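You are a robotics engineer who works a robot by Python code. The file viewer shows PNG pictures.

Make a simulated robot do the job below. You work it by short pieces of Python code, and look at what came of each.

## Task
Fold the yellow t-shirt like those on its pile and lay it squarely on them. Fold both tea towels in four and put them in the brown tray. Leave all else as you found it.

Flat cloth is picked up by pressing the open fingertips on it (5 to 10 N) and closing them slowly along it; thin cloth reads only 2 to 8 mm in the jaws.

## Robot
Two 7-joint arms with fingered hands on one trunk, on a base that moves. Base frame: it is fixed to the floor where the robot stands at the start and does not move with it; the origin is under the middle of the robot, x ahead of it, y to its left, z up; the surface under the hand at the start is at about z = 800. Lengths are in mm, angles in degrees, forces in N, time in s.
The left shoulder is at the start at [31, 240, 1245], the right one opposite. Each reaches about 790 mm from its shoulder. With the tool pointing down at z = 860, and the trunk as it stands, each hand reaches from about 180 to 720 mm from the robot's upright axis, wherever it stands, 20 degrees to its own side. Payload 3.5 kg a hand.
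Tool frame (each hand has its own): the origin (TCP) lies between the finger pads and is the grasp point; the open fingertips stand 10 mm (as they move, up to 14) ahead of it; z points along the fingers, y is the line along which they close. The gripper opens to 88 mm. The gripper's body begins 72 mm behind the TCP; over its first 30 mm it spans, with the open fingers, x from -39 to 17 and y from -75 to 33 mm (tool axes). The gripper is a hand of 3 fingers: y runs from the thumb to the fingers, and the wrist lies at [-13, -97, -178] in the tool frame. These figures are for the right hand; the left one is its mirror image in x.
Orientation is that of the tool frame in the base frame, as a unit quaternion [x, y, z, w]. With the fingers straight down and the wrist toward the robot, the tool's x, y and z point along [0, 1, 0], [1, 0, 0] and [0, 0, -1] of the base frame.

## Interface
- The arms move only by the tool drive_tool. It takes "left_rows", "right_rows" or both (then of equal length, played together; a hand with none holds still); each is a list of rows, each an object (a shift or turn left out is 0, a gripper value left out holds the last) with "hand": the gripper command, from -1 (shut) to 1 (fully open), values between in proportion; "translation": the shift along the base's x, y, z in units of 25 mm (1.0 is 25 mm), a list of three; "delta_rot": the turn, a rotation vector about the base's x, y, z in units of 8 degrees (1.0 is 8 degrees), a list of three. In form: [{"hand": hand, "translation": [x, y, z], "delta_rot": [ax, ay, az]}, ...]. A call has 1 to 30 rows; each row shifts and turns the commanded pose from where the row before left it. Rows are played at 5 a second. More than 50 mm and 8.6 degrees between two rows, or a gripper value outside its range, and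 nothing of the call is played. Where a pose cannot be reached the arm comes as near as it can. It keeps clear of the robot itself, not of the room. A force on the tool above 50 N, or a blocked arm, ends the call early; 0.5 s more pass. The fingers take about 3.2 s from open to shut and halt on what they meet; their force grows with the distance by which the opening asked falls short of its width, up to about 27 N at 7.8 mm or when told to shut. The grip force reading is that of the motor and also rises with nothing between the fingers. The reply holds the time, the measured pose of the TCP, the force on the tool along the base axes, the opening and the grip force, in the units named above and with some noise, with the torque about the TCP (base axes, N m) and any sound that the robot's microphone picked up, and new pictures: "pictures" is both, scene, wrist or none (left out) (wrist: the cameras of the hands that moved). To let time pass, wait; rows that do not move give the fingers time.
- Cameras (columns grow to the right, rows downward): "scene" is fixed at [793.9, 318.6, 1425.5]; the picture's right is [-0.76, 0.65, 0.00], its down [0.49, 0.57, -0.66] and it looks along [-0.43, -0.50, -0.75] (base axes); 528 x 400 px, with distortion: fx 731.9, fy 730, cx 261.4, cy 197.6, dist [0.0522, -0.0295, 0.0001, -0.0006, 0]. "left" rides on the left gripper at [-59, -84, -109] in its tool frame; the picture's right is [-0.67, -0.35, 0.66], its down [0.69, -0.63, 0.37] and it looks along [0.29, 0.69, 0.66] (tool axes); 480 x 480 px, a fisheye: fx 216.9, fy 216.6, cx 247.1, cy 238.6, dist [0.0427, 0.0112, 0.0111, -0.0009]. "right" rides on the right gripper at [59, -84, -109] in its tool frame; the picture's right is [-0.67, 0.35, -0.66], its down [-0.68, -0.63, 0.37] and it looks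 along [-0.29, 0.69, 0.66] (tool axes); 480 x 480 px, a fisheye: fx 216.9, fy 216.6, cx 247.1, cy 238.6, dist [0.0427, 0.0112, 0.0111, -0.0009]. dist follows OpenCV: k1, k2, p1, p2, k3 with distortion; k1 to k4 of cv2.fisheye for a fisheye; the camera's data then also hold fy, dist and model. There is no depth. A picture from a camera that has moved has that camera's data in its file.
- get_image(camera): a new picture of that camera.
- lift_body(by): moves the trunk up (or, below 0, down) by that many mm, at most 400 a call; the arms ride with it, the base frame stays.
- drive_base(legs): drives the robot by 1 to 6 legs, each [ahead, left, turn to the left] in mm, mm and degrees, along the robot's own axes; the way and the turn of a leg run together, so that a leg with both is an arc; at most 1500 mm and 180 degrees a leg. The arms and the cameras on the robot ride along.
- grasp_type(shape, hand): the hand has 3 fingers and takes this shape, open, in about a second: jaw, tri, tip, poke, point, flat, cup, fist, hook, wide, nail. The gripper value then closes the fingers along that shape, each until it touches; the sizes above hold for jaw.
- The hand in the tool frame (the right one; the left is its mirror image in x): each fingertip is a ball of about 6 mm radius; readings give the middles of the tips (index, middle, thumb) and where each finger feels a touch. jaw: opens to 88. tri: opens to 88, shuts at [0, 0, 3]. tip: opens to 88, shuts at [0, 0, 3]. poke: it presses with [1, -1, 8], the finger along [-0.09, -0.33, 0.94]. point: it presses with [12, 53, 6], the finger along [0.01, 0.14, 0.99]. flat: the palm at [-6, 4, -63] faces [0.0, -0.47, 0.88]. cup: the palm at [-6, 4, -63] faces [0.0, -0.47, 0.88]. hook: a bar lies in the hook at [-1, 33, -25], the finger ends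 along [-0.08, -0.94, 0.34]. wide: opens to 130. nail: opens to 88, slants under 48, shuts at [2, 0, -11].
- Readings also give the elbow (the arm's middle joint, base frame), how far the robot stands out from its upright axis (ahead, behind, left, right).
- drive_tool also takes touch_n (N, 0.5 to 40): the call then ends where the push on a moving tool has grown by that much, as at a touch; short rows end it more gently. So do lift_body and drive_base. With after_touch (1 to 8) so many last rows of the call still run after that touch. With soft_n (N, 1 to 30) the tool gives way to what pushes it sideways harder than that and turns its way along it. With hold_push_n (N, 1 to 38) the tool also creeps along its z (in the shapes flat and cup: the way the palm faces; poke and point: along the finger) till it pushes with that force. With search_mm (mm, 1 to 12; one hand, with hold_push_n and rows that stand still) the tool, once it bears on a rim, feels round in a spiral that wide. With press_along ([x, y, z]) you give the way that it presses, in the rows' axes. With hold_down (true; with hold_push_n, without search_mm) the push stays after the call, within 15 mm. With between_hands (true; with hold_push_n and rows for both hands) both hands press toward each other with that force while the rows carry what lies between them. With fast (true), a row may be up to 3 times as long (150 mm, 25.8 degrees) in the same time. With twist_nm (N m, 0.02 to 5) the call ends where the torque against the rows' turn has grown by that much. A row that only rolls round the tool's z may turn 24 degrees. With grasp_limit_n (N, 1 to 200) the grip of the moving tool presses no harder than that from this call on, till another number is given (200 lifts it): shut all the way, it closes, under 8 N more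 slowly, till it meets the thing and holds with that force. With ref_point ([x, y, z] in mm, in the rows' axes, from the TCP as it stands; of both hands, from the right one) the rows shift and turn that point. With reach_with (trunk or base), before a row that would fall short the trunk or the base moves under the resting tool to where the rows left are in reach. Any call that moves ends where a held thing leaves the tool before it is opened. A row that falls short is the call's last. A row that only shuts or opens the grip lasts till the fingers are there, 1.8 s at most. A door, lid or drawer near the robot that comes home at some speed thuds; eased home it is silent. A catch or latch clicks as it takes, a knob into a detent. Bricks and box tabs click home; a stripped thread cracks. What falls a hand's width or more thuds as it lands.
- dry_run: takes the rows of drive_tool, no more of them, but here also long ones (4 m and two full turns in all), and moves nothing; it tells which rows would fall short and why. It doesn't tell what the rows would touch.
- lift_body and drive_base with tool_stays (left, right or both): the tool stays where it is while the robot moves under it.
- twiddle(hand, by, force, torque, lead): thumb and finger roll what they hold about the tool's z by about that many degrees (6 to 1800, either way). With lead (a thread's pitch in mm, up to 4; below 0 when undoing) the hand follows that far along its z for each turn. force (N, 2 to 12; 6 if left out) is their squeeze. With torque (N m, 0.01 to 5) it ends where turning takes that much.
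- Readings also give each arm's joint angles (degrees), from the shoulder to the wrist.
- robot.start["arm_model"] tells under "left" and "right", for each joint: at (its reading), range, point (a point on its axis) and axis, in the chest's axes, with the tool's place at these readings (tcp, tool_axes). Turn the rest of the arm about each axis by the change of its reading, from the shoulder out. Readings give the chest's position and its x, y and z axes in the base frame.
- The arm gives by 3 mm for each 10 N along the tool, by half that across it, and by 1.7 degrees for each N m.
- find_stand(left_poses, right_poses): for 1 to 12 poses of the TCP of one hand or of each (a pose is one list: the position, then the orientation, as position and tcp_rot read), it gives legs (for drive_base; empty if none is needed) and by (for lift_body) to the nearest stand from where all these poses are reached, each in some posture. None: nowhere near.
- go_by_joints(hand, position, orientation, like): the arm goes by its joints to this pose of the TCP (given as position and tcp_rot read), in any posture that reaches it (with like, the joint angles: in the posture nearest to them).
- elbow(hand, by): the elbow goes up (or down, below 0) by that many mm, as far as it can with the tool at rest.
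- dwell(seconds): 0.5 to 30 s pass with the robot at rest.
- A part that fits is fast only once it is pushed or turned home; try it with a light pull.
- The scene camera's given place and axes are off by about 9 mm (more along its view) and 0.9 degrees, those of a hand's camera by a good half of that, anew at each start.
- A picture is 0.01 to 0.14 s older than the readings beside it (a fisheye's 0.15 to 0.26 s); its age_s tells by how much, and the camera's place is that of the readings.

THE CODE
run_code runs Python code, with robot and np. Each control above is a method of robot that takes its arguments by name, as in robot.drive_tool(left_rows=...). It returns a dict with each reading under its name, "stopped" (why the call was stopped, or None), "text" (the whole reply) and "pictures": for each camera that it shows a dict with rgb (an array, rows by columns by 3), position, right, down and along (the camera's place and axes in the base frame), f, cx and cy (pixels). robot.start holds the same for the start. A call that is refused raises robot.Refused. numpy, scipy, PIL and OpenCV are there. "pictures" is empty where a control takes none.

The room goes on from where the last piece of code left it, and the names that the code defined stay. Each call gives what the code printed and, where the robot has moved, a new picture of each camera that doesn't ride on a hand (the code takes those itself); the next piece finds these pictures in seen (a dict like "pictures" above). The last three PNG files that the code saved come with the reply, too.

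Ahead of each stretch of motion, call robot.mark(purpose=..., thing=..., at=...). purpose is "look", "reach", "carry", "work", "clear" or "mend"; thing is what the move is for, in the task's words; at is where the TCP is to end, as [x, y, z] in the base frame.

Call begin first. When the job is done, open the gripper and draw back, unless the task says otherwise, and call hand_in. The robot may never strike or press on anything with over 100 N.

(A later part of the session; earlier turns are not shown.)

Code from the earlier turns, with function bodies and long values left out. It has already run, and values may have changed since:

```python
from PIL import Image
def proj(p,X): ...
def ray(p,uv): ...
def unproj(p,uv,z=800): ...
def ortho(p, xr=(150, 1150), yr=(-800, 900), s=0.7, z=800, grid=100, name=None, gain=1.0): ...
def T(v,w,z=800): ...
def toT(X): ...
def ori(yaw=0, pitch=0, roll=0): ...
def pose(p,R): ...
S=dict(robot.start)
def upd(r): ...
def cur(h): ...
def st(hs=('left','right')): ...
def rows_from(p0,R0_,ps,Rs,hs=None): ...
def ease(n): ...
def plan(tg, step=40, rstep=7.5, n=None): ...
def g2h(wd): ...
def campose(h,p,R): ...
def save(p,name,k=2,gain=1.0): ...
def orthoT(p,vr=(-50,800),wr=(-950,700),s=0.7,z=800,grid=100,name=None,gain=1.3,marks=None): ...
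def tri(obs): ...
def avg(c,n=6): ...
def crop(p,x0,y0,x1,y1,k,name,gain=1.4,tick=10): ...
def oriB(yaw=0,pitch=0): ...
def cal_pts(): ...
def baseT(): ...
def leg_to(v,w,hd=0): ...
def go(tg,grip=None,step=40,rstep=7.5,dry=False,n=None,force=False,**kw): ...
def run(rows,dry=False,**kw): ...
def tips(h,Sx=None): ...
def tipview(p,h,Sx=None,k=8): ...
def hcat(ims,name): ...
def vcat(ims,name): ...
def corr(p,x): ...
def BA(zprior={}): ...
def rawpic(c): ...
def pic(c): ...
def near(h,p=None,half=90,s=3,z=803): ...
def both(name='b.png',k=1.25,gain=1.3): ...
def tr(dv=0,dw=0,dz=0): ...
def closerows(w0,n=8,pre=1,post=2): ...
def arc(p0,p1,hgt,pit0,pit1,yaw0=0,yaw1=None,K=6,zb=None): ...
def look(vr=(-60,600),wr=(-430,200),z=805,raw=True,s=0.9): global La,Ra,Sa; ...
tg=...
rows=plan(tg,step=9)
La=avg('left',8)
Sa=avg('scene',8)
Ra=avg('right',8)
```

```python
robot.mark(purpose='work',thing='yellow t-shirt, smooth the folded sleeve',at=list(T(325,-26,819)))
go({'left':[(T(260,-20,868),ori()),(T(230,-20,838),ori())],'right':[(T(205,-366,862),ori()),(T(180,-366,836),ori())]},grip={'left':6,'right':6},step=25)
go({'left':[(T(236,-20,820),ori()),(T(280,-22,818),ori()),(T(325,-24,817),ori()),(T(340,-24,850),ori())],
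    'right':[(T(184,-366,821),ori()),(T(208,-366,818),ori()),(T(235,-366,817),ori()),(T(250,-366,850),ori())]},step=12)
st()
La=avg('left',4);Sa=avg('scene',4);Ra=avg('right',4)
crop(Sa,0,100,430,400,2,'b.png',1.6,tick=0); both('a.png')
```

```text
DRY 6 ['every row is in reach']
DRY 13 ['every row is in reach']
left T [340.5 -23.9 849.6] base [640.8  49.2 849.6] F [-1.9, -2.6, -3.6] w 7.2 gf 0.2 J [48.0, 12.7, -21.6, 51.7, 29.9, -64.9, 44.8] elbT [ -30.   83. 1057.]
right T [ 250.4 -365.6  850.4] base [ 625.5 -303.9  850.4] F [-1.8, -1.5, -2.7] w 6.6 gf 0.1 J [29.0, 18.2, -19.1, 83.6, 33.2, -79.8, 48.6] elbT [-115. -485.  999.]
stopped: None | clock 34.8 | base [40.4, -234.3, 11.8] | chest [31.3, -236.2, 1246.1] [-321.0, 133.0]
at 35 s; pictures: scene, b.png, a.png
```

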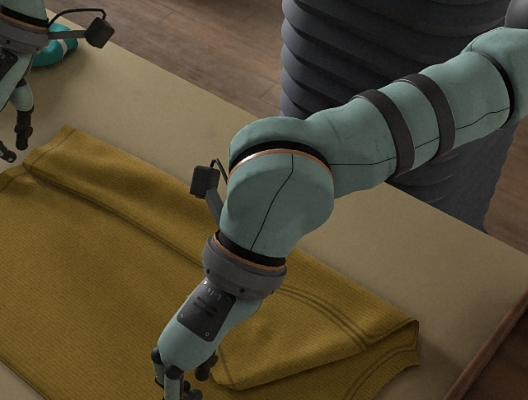

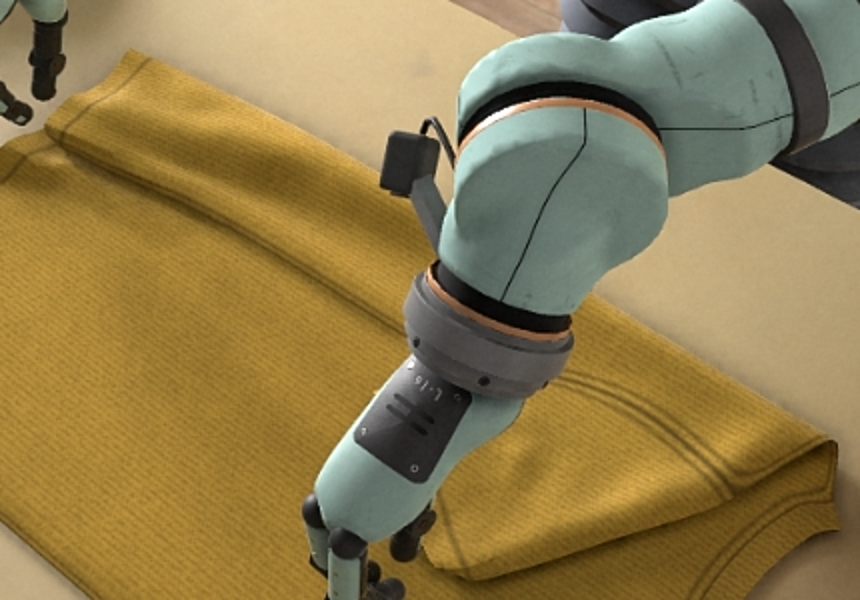

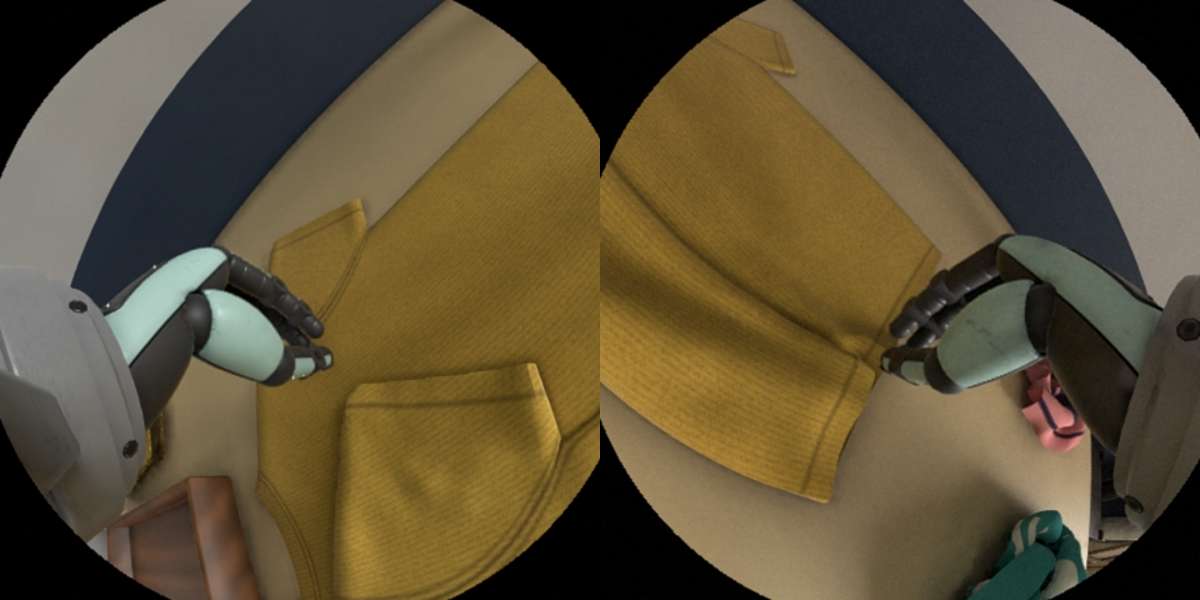

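```python
robot.mark(purpose='reach',thing='yellow t-shirt, far sleeve and hem corner',at=list(T(480,-5,850)))
go({'left':[(T(368,-5,1000),ori(22))],'right':[(T(285,-366,1000),ori())]},grip={'left':26,'right':26})
r=upd(robot.drive_base(legs=[leg_to(-197,-172)])); print(r['stopped'],baseT())
r=upd(robot.lift_body(by=-145)); st(); print(S['stands out'],S['chest axes'])
hcat([near('left',half=120,s=2.3),near('right',half=120,s=2.3)],'a.png'); both()
```

```text
DRY 5 ['every row is in reach']
None (np.float64(-196.62212719914882), np.float64(-175.13360355934478), np.float64(-0.20000000000000107))
left T [473.6  -1.  857.6] base [765.9  99.9 857.6] F [-0.9, -2.5, -2.8] w 26.2 gf 0.2 J [61.3, -5.1, 16.1, 77.8, 7.9, -107.5, 54.9] elbT [122.  -6. 908.]
right T [ 392.8 -363.   856.5] base [ 764.1 -271.   856.5] F [-0.1, 0.4, -1.3] w 25.6 gf 0.1 J [45.7, 3.7, 6.1, 103.2, 40.5, -122.5, 47.7] elbT [  74. -403.  854.]
stopped: None | clock 40.4 | base [148.0, -213.0, 12.1] | chest [182.4, -203.3, 1096.3] [-177.0, 278.0]
[720.0, 250.0, 310.0, 300.0] [[0.9572, 0.2032, -0.2062], [-0.2076, 0.9782, 0.0003], [0.2018, 0.0426, 0.9785]]
at 40 s; pictures: scene, a.png, b.png
```

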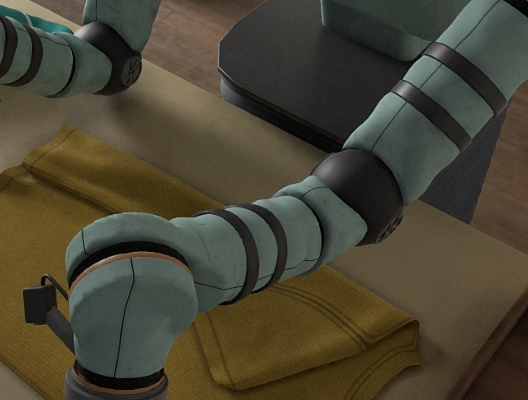

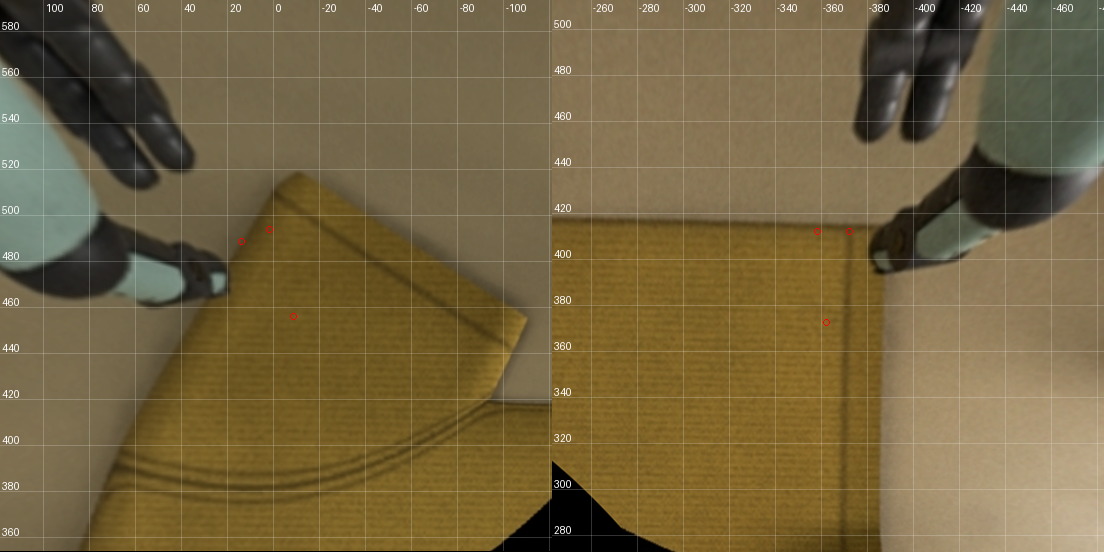

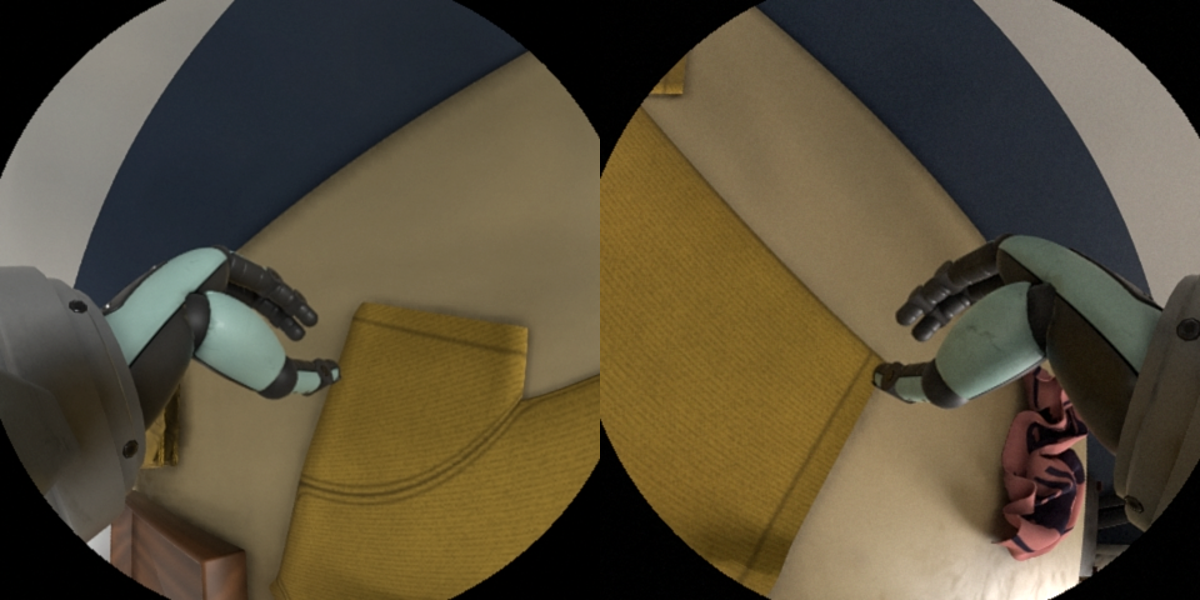

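```python
r=upd(robot.elbow(hand='right',by=130)); print(r['text'][:300])
r=upd(robot.elbow(hand='left',by=80)); st()
```

```text
clock: 41.8
left_position: [767.1, 99.6, 855.7]
left_tcp_rot: [0.468, 0.884, -0.002, -0.004]
left_contact_force: [-1.9, -1.2, -0.4]
left_moment: [0.25, -0.16, 0.05]
left_gripper_width: 26.2
left_grip_force: 0.1
left_shape: jaw
left_fingertips: [[-5.0, 19.9, 3.7], [8.4, 19.4, 2.6], [-0.6, -19.4, 2.0]
left T [ 4.745e+02 -4.000e-01  8.547e+02] base [766.7 100.7 854.7] F [-0.7, -2.4, -2.2] w 26.2 gf 0.1 J [69.9, 35.7, -42.5, 78.4, 62.1, -105.7, 98.2] elbT [162. 159. 988.]
right T [ 393.7 -363.1  854.6] base [ 765.  -270.9  854.6] F [-1.2, 1.2, 0.8] w 25.6 gf 0.1 J [58.9, 49.9, -40.3, 103.8, 69.0, -97.8, 82.9] elbT [ 109. -587.  980.]
stopped: None | clock 43.3 | base [148.0, -213.1, 12.1] | chest [183.5, -203.1, 1096.1] [-177.0, 278.0]
at 43 s; pictures: scene
```

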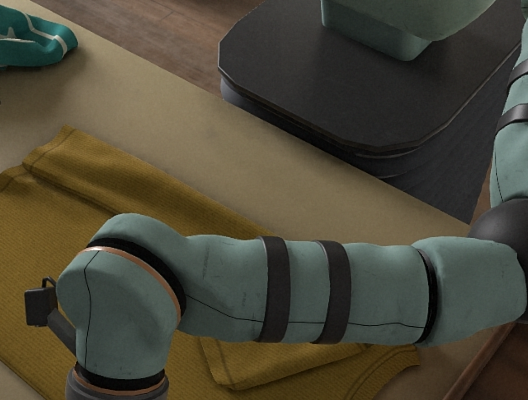

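```python
robot.mark(purpose='reach',thing='yellow t-shirt, far sleeve and hem corner',at=list(T(489,-3,811)))
go({'left':[(T(488,-3,832),ori(24)),(T(488,-3,815),ori(24))],'right':[(T(397,-369,832),ori()),(T(397,-369,814),ori())]},step=14); st()
hcat([near('left',half=60,s=4),near('right',half=60,s=4)],'a.png')
```

```text
DRY 4 ['every row is in reach']
left T [488.4  -4.  815.3] base [781.  100.1 815.3] F [0.5, -0.6, -0.4] w 26.2 gf 0.1 J [69.4, 31.9, -44.6, 70.1, 56.0, -98.0, 96.5] elbT [163. 142. 977.]
right T [ 397.2 -369.6  813.6] base [ 769.8 -276.5  813.6] F [-2.3, -0.3, 2.9] w 25.6 gf 0.0 J [54.8, 48.6, -41.4, 100.9, 62.0, -90.6, 79.2] elbT [  97. -586.  960.]
stopped: None | clock 44.5 | base [148.0, -213.0, 12.1] | chest [183.5, -203.3, 1096.2] [-177.0, 278.0]
at 44 s; pictures: scene, a.png
```

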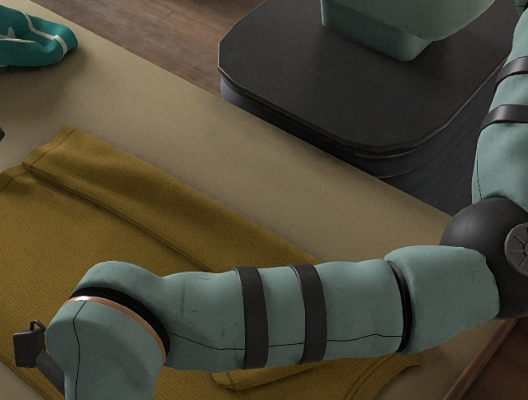

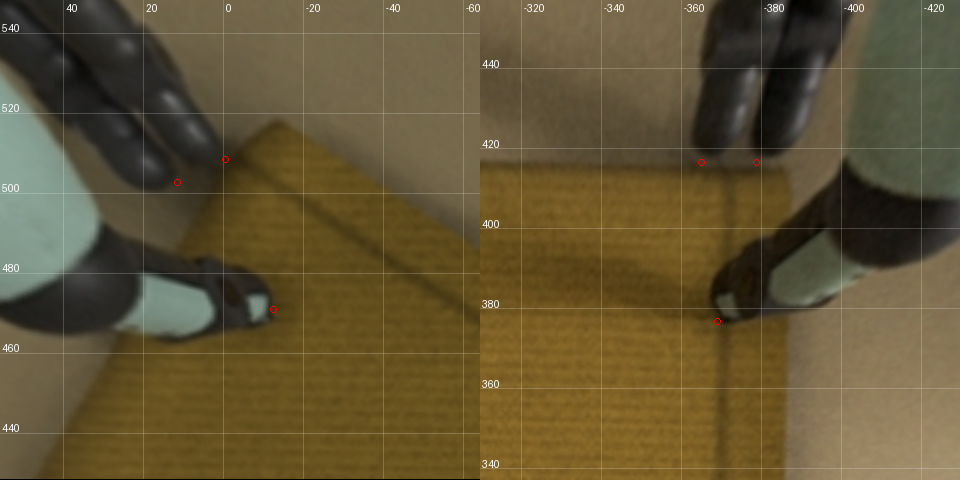

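```python
def pinch(ws,shift={},n=6,pre=4,push=7,post=3):
    rows={}
    for h,w0 in ws.items():
        y=cur(h)[1].apply([0,1,0]);y[2]=0;y/=np.linalg.norm(y); s=shift.get(h,0)
        rs=[{} for _ in range(pre)]
        for i in range(n):
            w=w0*(1-(i+1)/n)
            rs.append({'hand':g2h(w) if w>=12 else -1.0,'translation':[float(a) for a in y*s/n/25]})
        rows[h]=rs+[{} for _ in range(post)]
    r=run(rows,hold_push_n=push); st(list(ws)); 
    for h in ws: print(h,S[h+'_fingertips'])
    return r
robot.mark(purpose='work',thing='yellow t-shirt, pinch far side',at=list(T(477,-8,810)))
r=pinch({'left':26,'right':26},{'left':-11,'right':-11},n=5)
La=avg('left',3);Ra=avg('right',3)
def zoom2(name='a.png',k=4,hs=('left','right')):
    ims=[]
    for h in hs:
        p=avg(h,3);c=proj(p,cur(h)[0]).astype(int);x0=c[0]-70;y0=c[1]-80
        ims.append(Image.fromarray(np.clip(p['rgb'][y0:y0+160,x0:x0+140]*1.6,0,255).astype(np.uint8)).resize((140*k,160*k),Image.BICUBIC))
    hcat(ims,name)
zoom2()
```

```text
STOPPED stopped in row 12 (left hand): the held thing left the tool; the commanded pose is now the measured one
left T [478.4  -6.9 807.6] base [771.9  95.2 807.6] F [-0.7, -3.6, 1.6] w 1.9 gf 27.2 J [67.8, 31.9, -44.6, 72.4, 55.5, -99.2, 98.2] elbT [158. 145. 969.]
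right T [ 386.  -368.5  809.2] base [ 758.6 -277.8  809.2] F [-0.7, -1.5, 3.3] w 4.0 gf 26.9 J [53.2, 49.1, -41.4, 103.4, 61.0, -90.8, 80.7] elbT [  91. -591.  956.]
stopped: stopped in row 12 (left hand): the held thing left the tool; the commanded pose is now the measured one | clock 47.6 | base [147.9, -213.1, 12.1] | chest [182.4, -203.4, 1096.0] [-176.0, 278.0]
left [[-4.3, -3.7, -1.1], [7.9, 3.2, 0.4], [0.3, 7.9, -3.6]]
right [[5.3, 8.4, 3.5], [-9.5, 5.4, 1.1], [0.6, -0.1, -1.6]]
at 48 s; pictures: scene, a.png
```

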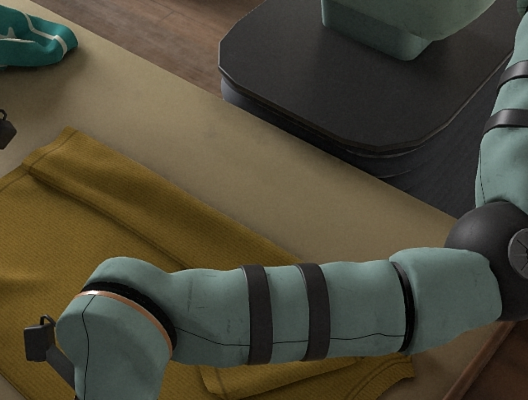

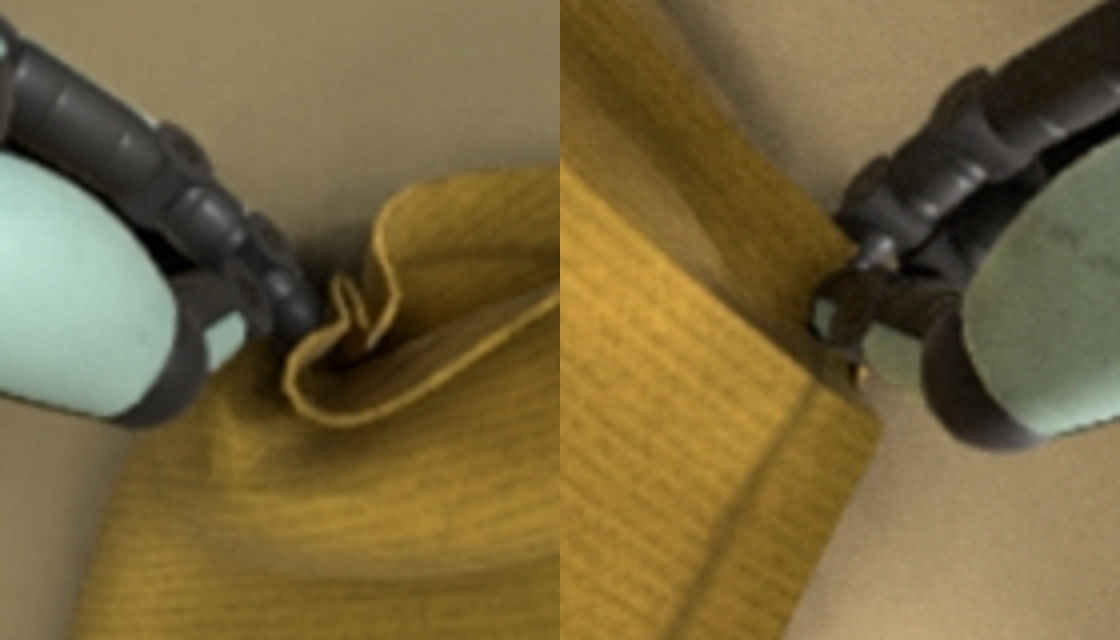

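```python
print(r['text']); look(vr=(100,600))
```

```text
clock: 47.6
left_position: [771.9, 95.2, 807.6]
left_tcp_rot: [0.451, 0.893, -0.002, -0.002]
left_contact_force: [-0.7, -3.6, 1.6]
left_mean force: [1.69, -0.1, 6.08]
left_moment: [0.46, -0.06, 0.47]
left_gripper_width: 1.9
left_grip_force: 27.2
left_shape: jaw
left_fingertips: [[-4.3, -3.7, -1.1], [7.9, 3.2, 0.4], [0.3, 7.9, -3.6]]
left_joint angles: [67.8, 31.9, -44.6, 72.4, 55.5, -99.2, 98.2]
left_elbow: [427.0, 175.0, 969.0]
right_position: [758.6, -277.8, 809.2]
right_tcp_rot: [0.628, 0.778, 0.003, 0.0]
right_contact_force: [-0.7, -1.5, 3.3]
right_mean force: [0.91, 0.37, 7.65]
right_moment: [0.24, 0.03, 0.12]
right_gripper_width: 4.0
right_grip_force: 26.9
right_shape: jaw
right_fingertips: [[5.3, 8.4, 3.5], [-9.5, 5.4, 1.1], [0.6, -0.1, -1.6]]
right_joint angles: [53.2, 49.1, -41.4, 103.4, 61.0, -90.8, 80.7]
right_elbow: [518.0, -558.0, 956.0]
left joints allow a turn about the tool's z of: [100.0, -50.0]
right joints allow a turn about the tool's z of: [60.0, -150.0]
trunk travel left (down, up): [-176.0, 278.0]
robot x, y, heading: [147.9, -213.1, 12.1]
stands out: [710.0, 250.0, 400.0, 490.0]
chest position: [182.4, -203.4, 1096.0]
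chest axes: [[0.9571, 0.2033, -0.2065], [-0.2077, 0.9782, 0.0003], [0.202, 0.0426, 0.9785]]
stopped in row 12 (left hand): the held thing left the tool; the commanded pose is now the measured one
at 48 s; pictures: a.png, c.png, b.png
```

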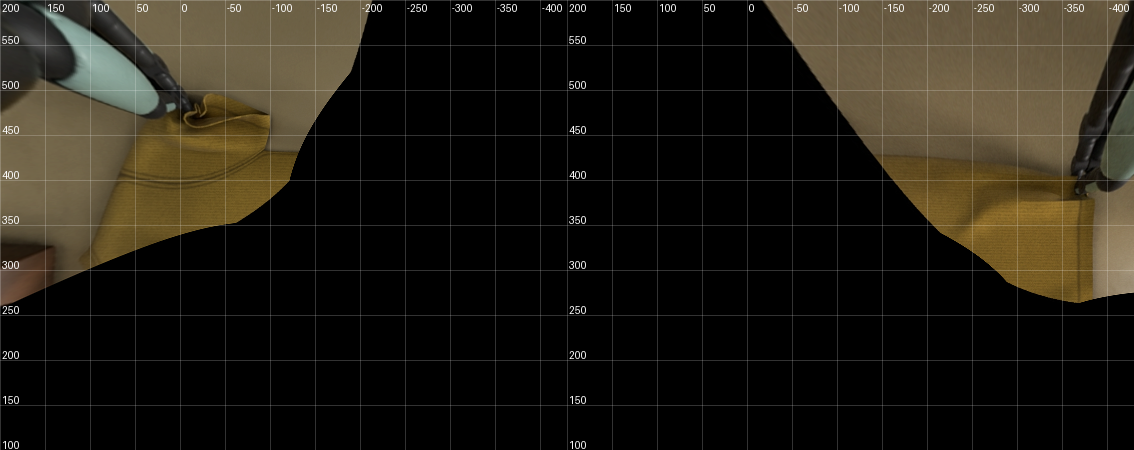

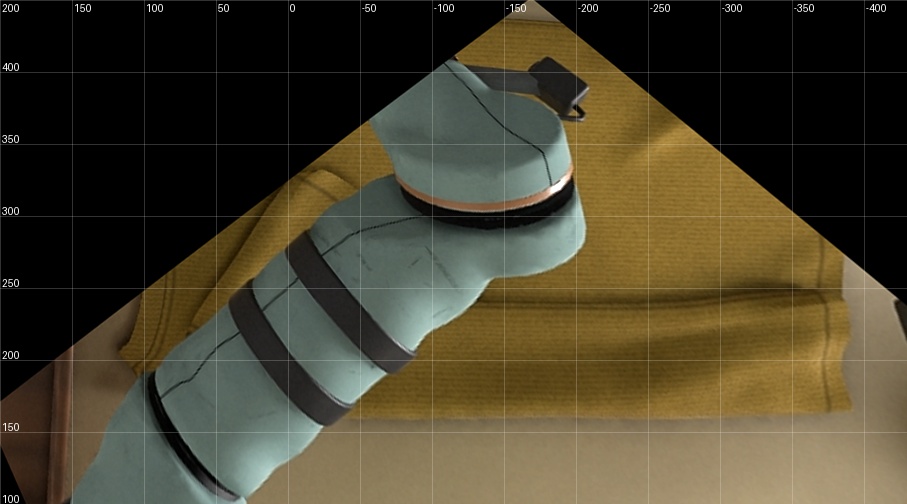

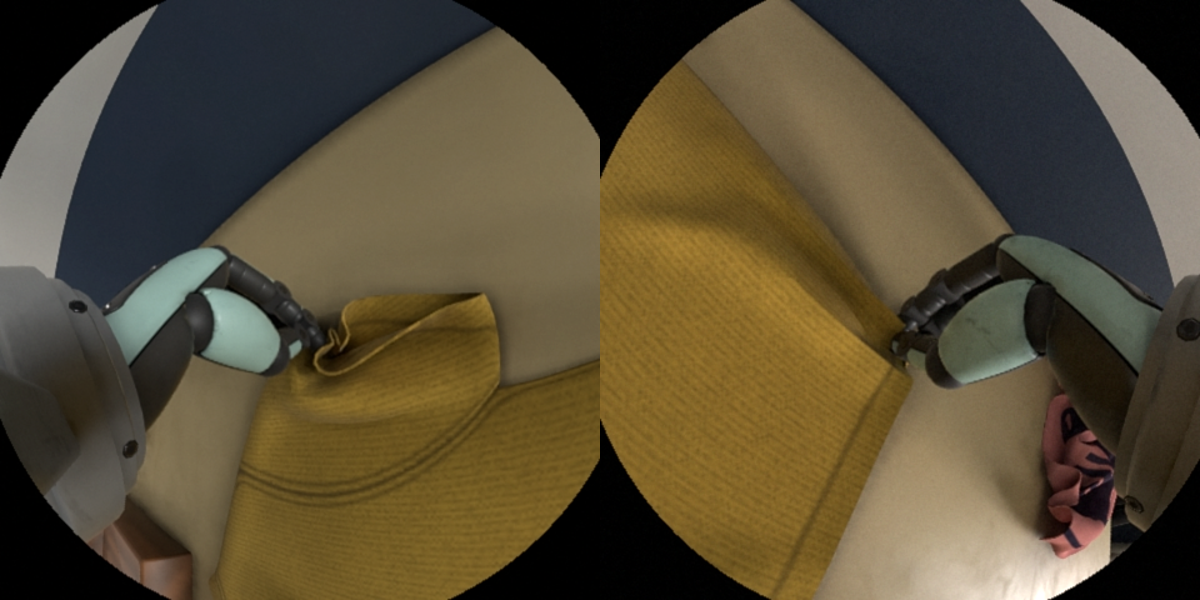

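```python
robot.mark(purpose='work',thing='yellow t-shirt, fold far side in',at=list(T(472,-7,838)))
go({'left':[(T(472,-7,840),ori(22,3))],'right':[(T(384,-369,826),ori(0,3))]},step=10); st(); print(S['left_fingertips'],S['right_fingertips'])
zoom2(); both()
```

```text
DRY 4 ['every row is in reach']
left T [472.5  -7.4 839.3] base [766.2  93.4 839.3] F [-0.6, -0.2, -3.3] w 1.1 gf 12.3 J [67.4, 34.4, -43.2, 80.2, 56.1, -103.9, 100.1] elbT [156. 157. 974.]
right T [ 384.7 -369.1  825.3] base [ 757.5 -278.7  825.3] F [-0.7, 0.3, 1.3] w 0.0 gf 26.5 J [53.0, 50.3, -40.5, 106.7, 59.9, -92.1, 82.4] elbT [  89. -596.  960.]
stopped: None | clock 48.9 | base [148.0, -213.1, 12.1] | chest [183.4, -203.2, 1096.1] [-176.0, 278.0]
[[-5.1, -3.2, -1.5], [8.2, 3.0, 1.8], [0.3, 7.9, -3.6]] [[4.8, 8.1, 3.7], [-10.2, 1.9, 1.4], [1.3, -0.2, -0.2]]
at 49 s; pictures: scene, a.png, b.png
```

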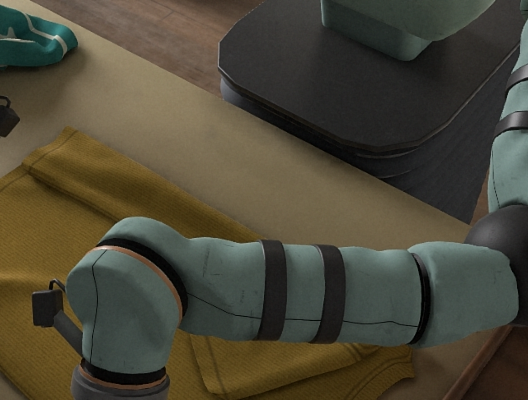

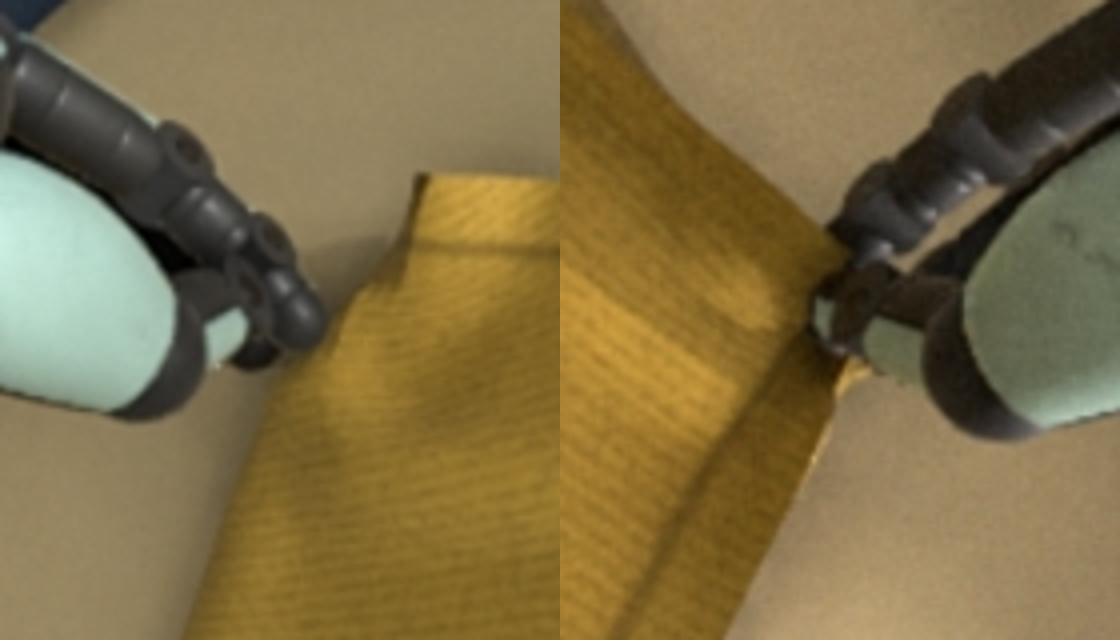

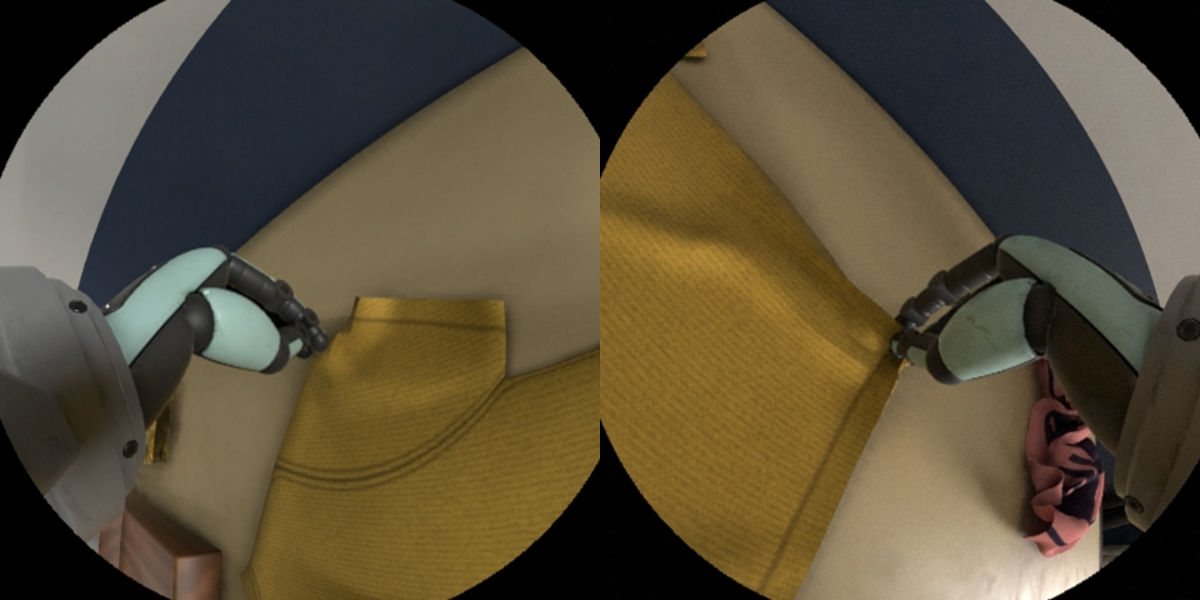

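```python
hcat([near('left',half=110,s=4,z=805)],'a.png')
```

```text
at 49 s; pictures: a.png
```

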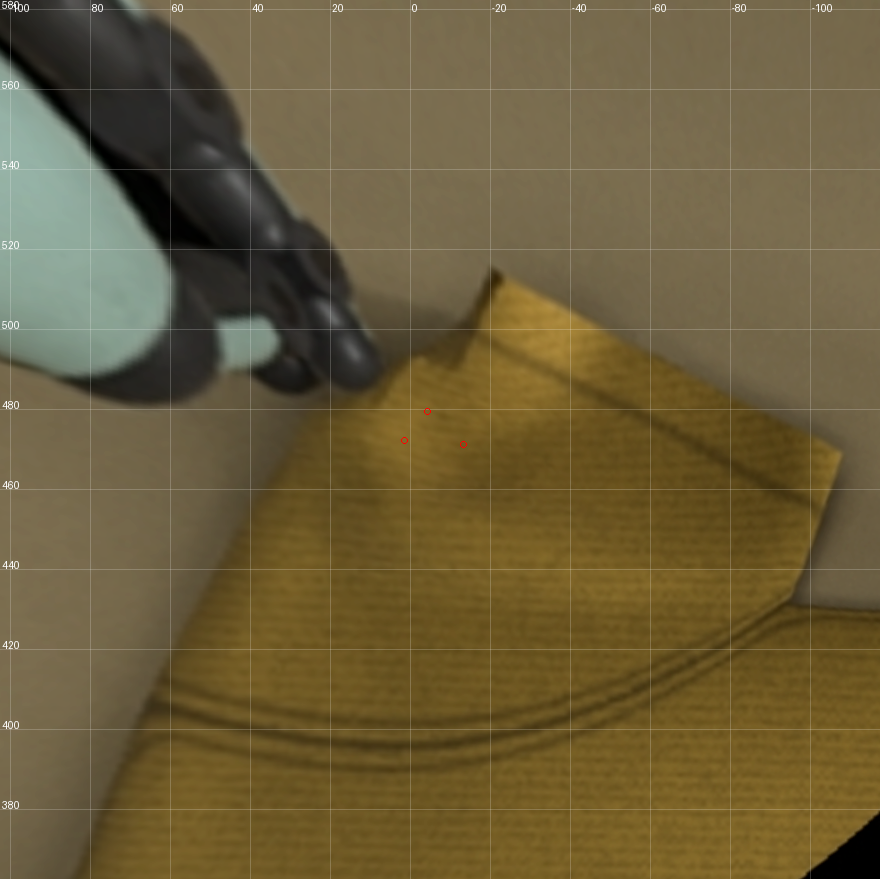

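```python
def pinch(ws,shift={},n=8,pre=4,push=7,post=2,lim=15):
    rows={}
    for h,w0 in ws.items():
        y=cur(h)[1].apply([0,1,0]);y[2]=0;y/=np.linalg.norm(y); s=shift.get(h,0)
        rs=[{} for _ in range(pre)]
        for i in range(n):
            rs.append({'hand':g2h(w0*(1-(i+1)/n)),'translation':[float(a) for a in y*s/n/25]})
        rows[h]=rs+[{} for _ in range(post)]
    r=run(rows,hold_push_n=push,grasp_limit_n=lim); st(list(ws)); 
    for h in ws: print(h,S[h+'_fingertips'])
    return r
robot.mark(purpose='mend',thing='yellow t-shirt, pinch far sleeve again',at=list(T(472,-27,811)))
go({'left':[(T(472,-25,836),ori(5)),(T(472,-27,826),ori(0)),(T(472,-27,814),ori(0))]},grip={'left':36},n=8,step=10)
st(['left'])
r=pinch({'left':36},{'left':-8}); zoom2()
```

```text
DRY 8 ['every row is in reach']
left T [471.7 -26.9 814. ] base [769.6  74.2 814. ] F [-0.3, -2.0, 0.7] w 37.5 gf 0.0 J [65.8, 36.3, -44.3, 78.3, 58.7, -84.7, 71.7] elbT [150. 168. 970.]
stopped: None | clock 51.3 | base [148.0, -213.0, 12.1] | chest [183.2, -203.2, 1096.2] [-176.0, 278.0]
left T [464.  -27.8 811.4] base [762.3  71.7 811.4] F [2.8, -1.5, 7.0] w 7.5 gf 15.4 J [64.5, 36.8, -44.2, 80.6, 58.1, -85.2, 73.0] elbT [146. 173. 966.]
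stopped: None | clock 54.3 | base [148.0, -213.1, 12.1] | chest [182.2, -203.8, 1096.2] [-176.0, 278.0]
left [[-5.2, 7.9, 1.9], [9.1, 7.8, 1.9], [-1.7, -2.7, -0.6]]
at 54 s; pictures: scene, a.png
```

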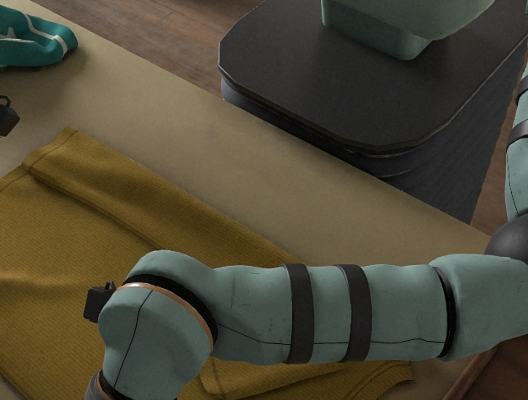

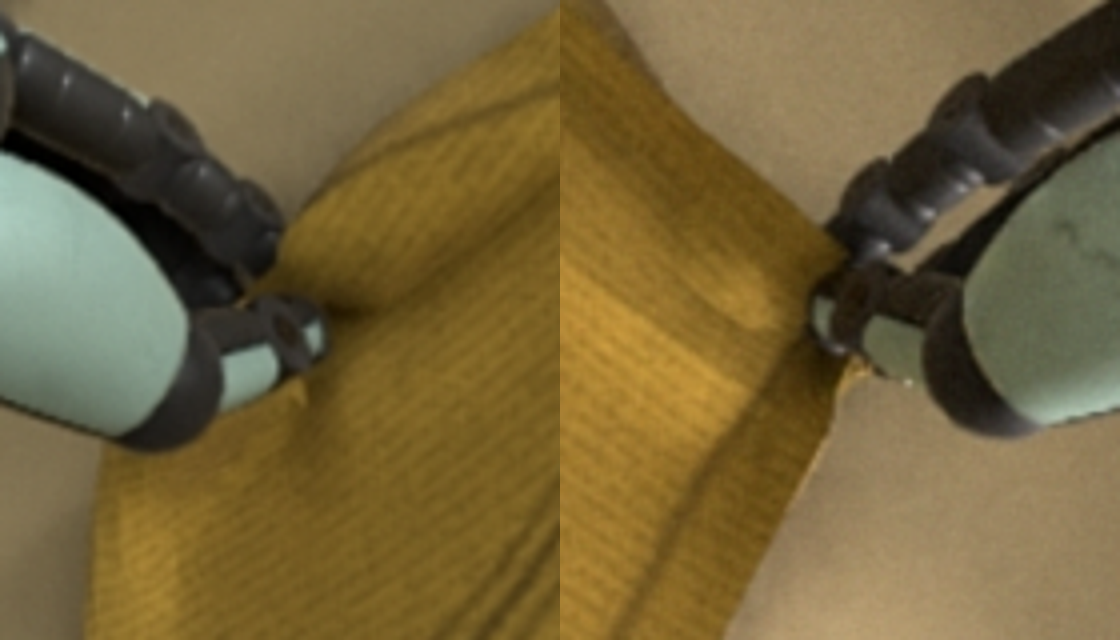

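```python
pl=toT(cur('left')[0]);pr=toT(cur('right')[0])
tg={'left':arc(pl,(272,-27,836),72,0,22),'right':arc(pr,(320,-369,828),20,3,25)}
robot.mark(purpose='work',thing='yellow t-shirt, fold far side in',at=list(tg['left'][-1][0]))
go(tg,step=18); st(); look(vr=(50,550))
```

```text
DRY 15 ['every row is in reach']
left T [271.1 -26.3 831.9] base [573.5  32.1 831.9] F [-2.7, -2.5, 0.2] w 3.8 gf 14.9 J [39.4, 50.1, -50.3, 137.0, 30.6, -106.9, 107.6] elbT [ 39. 261. 915.]
right T [ 320.3 -368.7  828.3] base [ 694.5 -292.   828.3] F [0.4, -0.5, 2.0] w 0.0 gf 27.1 J [34.4, 54.2, -41.1, 129.0, 23.6, -86.2, 94.5] elbT [  12. -629.  923.]
stopped: None | clock 57.8 | base [148.0, -213.0, 12.1] | chest [182.0, -203.4, 1096.0] [-176.0, 278.0]
at 58 s; pictures: scene, a.png, c.png, b.png
```

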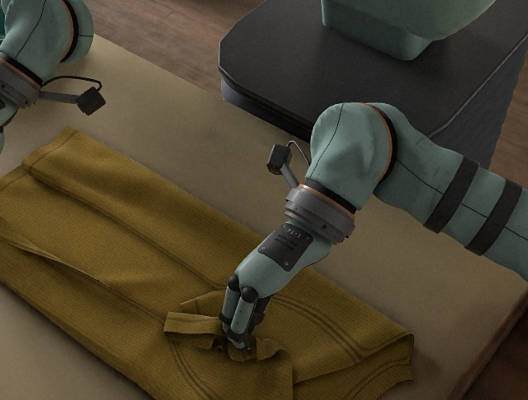

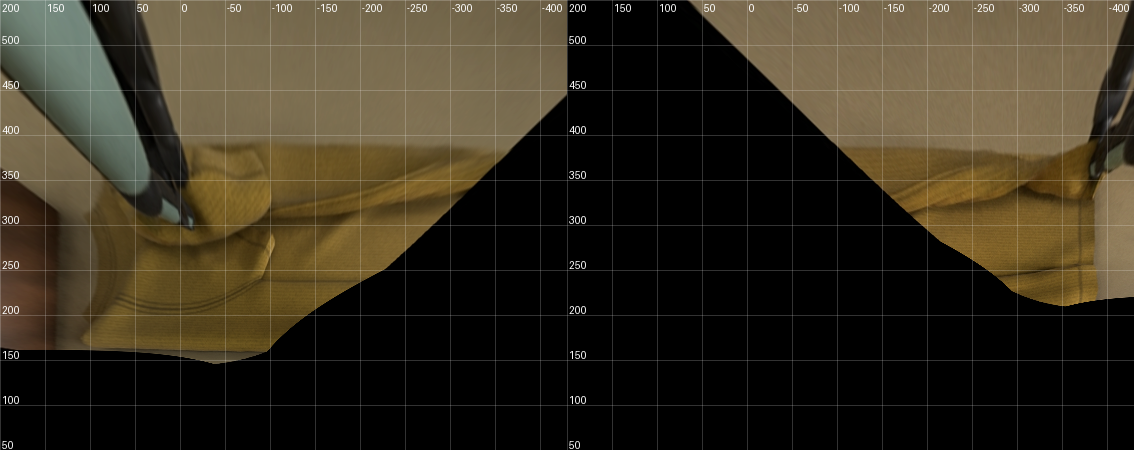

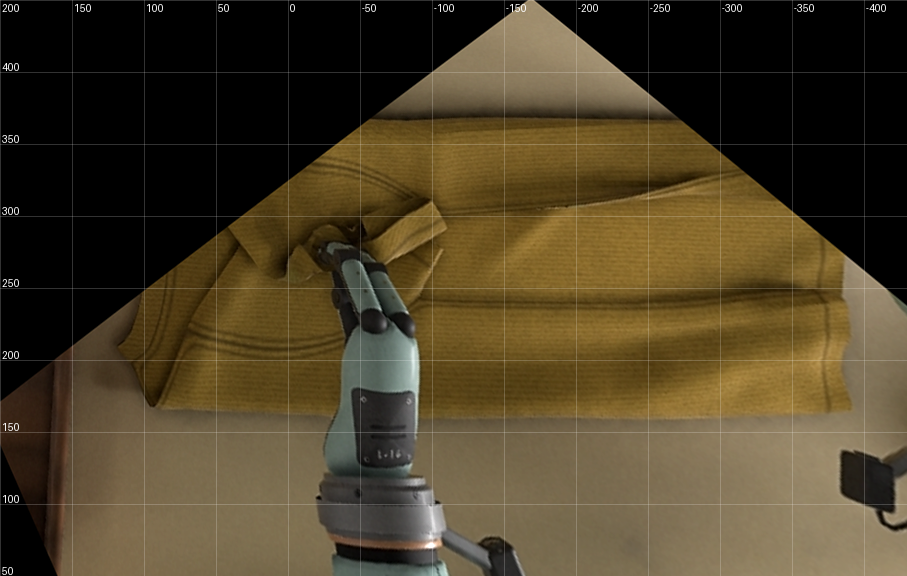

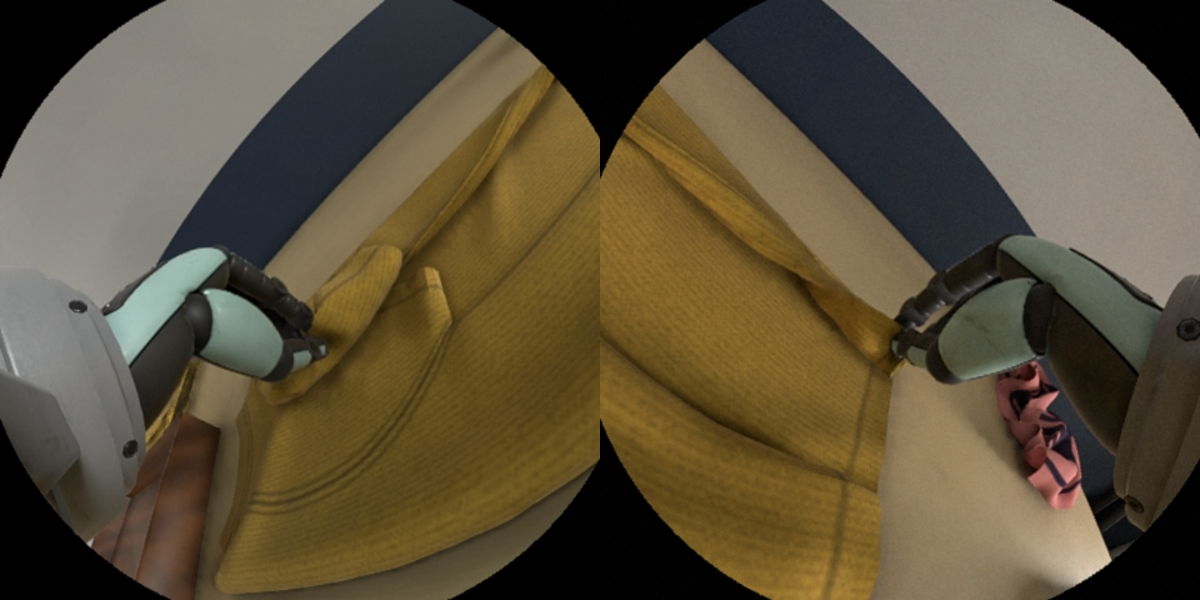

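```python
r=upd(robot.lift_body(by=100,tool_stays='both')); st()
go({'left':[(T(250,-24,834),ori(0,25))],'right':[(T(296,-369,827),ori(0,28))]},step=8); st(); look(vr=(50,550))
```

```text
left T [271.5 -26.2 831.4] base [573.9  32.2 831.4] F [-3.1, -3.7, -3.0] w 3.8 gf 15.0 J [35.0, 46.3, -65.0, 115.6, 11.0, -84.4, 110.4] elbT [   6.  248. 1014.]
right T [ 320.2 -369.2  827. ] base [ 694.5 -292.5  827. ] F [0.2, 1.2, -0.4] w 0.0 gf 27.4 J [29.4, 46.6, -53.4, 106.6, 3.7, -66.2, 97.6] elbT [ -20. -603. 1006.]
stopped: None | clock 60.1 | base [148.0, -213.0, 12.1] | chest [146.8, -210.7, 1200.5] [-276.0, 178.0]
DRY 4 ['every row is in reach']
left T [249.7 -23.7 834.5] base [552.   30.  834.5] F [-2.3, -3.6, -2.2] w 3.8 gf 14.8 J [30.9, 46.9, -65.6, 119.4, 4.6, -86.9, 112.4] elbT [ -12.  254. 1006.]
right T [ 296.3 -368.9  828.1] base [ 671.1 -297.3  828.1] F [2.5, 1.9, 0.9] w 0.0 gf 27.0 J [24.2, 46.6, -52.6, 110.8, -3.3, -67.9, 100.4] elbT [ -43. -607.  995.]
stopped: None | clock 61.3 | base [148.0, -213.0, 12.1] | chest [146.5, -210.9, 1200.5] [-276.0, 178.0]
at 61 s; pictures: scene, a.png, c.png, b.png
```

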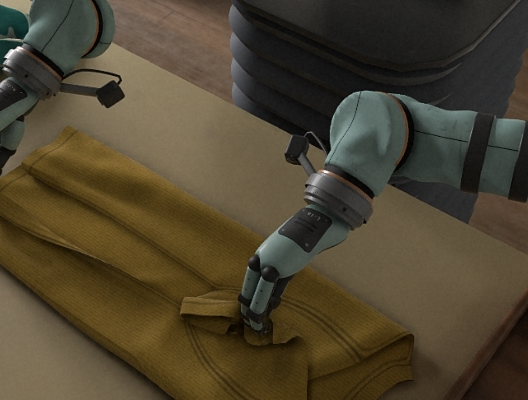

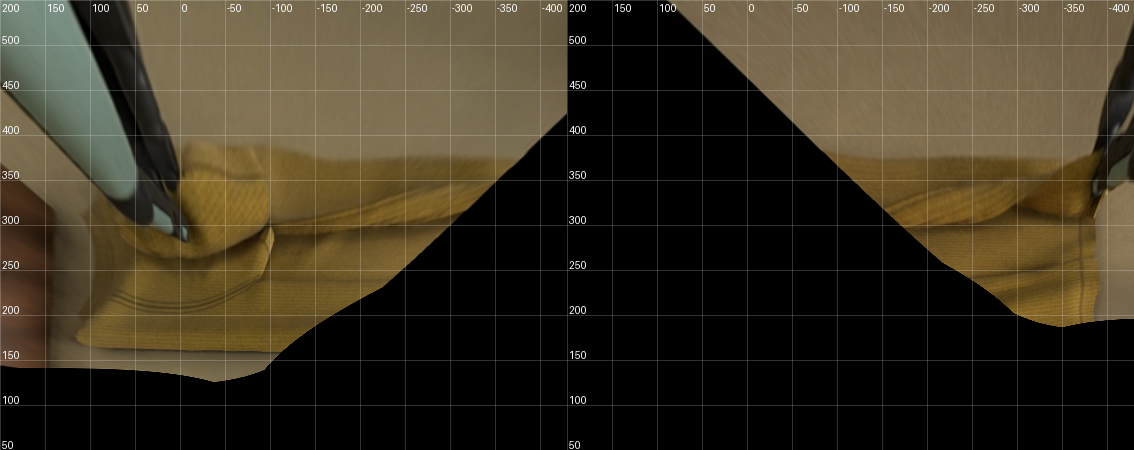

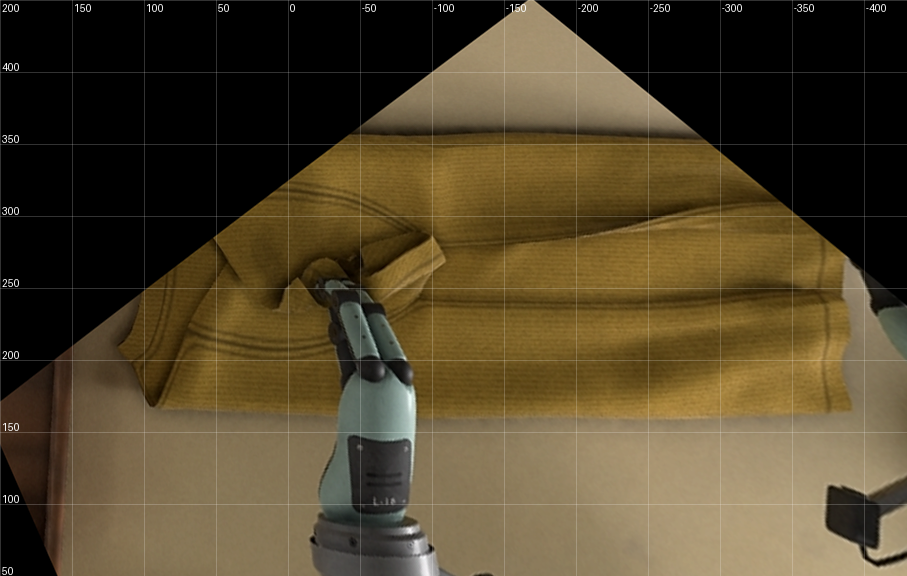

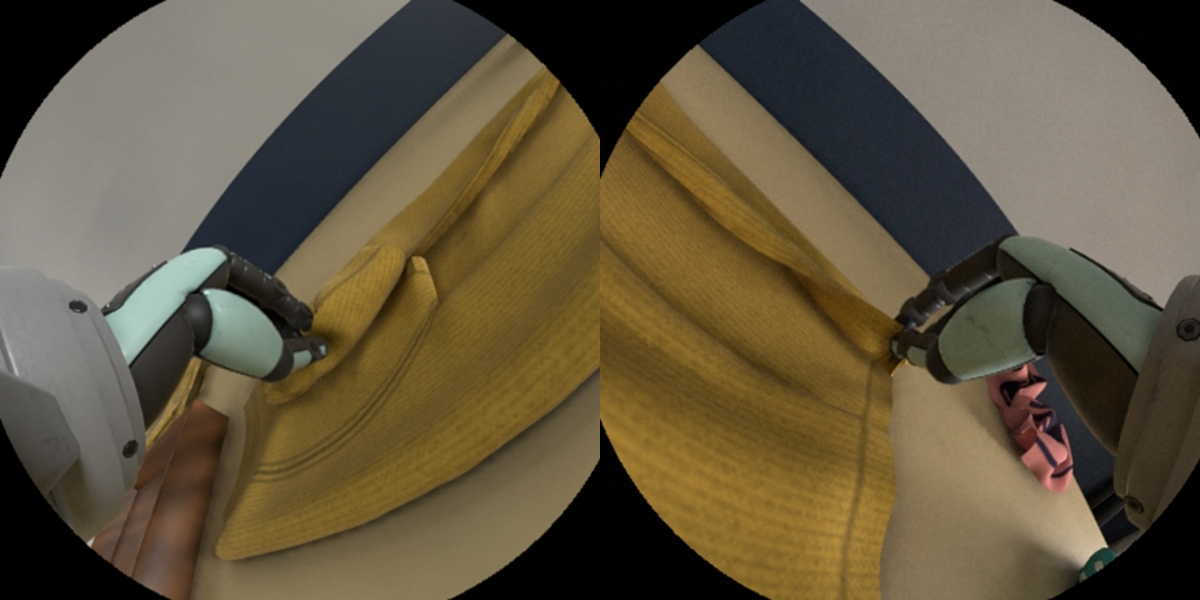

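```python
robot.mark(purpose='work',thing='yellow t-shirt, let go and smooth the far flap',at=list(T(170,-20,870)))
tg={'left':[(T(252,-24,832),ori(0,10)),(T(246,-22,829),ori(0,-10)),(T(215,-18,828),ori(0,-16)),(T(172,-14,828),ori(0,-16)),(T(160,-10,875),ori(0,-10))],
    'right':[(T(298,-369,826),ori(0,12)),(T(294,-369,823),ori(0,-8)),(T(275,-369,822),ori(0,-16)),(T(252,-369,822),ori(0,-16)),(T(240,-369,875),ori(0,-10))]}
rows=plan(tg,step=11)
for h in rows: rows[h].insert(0,{'hand':g2h(24)})
r=run(rows,dry=True)
if 'every row' in r['text']: run(rows); st(); look(vr=(50,550))
```

```text
DRY 21 ['every row is in reach']
left T [160.  -10.4 874.5] base [461.5  23.9 874.5] F [0.4, -0.8, -2.5] w 24.9 gf 0.1 J [40.7, 55.8, -58.8, 134.5, 65.6, -107.9, 113.6] elbT [  19.  279. 1065.]
right T [ 239.9 -368.6  874.7] base [ 615.9 -309.   874.7] F [-1.0, -1.1, -1.8] w 24.9 gf 0.1 J [42.4, 55.9, -51.6, 118.9, 67.4, -95.3, 94.2] elbT [  22. -626. 1073.]
stopped: None | clock 66.6 | base [148.0, -213.0, 12.1] | chest [146.8, -210.7, 1200.4] [-276.0, 178.0]
at 67 s; pictures: scene, a.png, c.png, b.png
```

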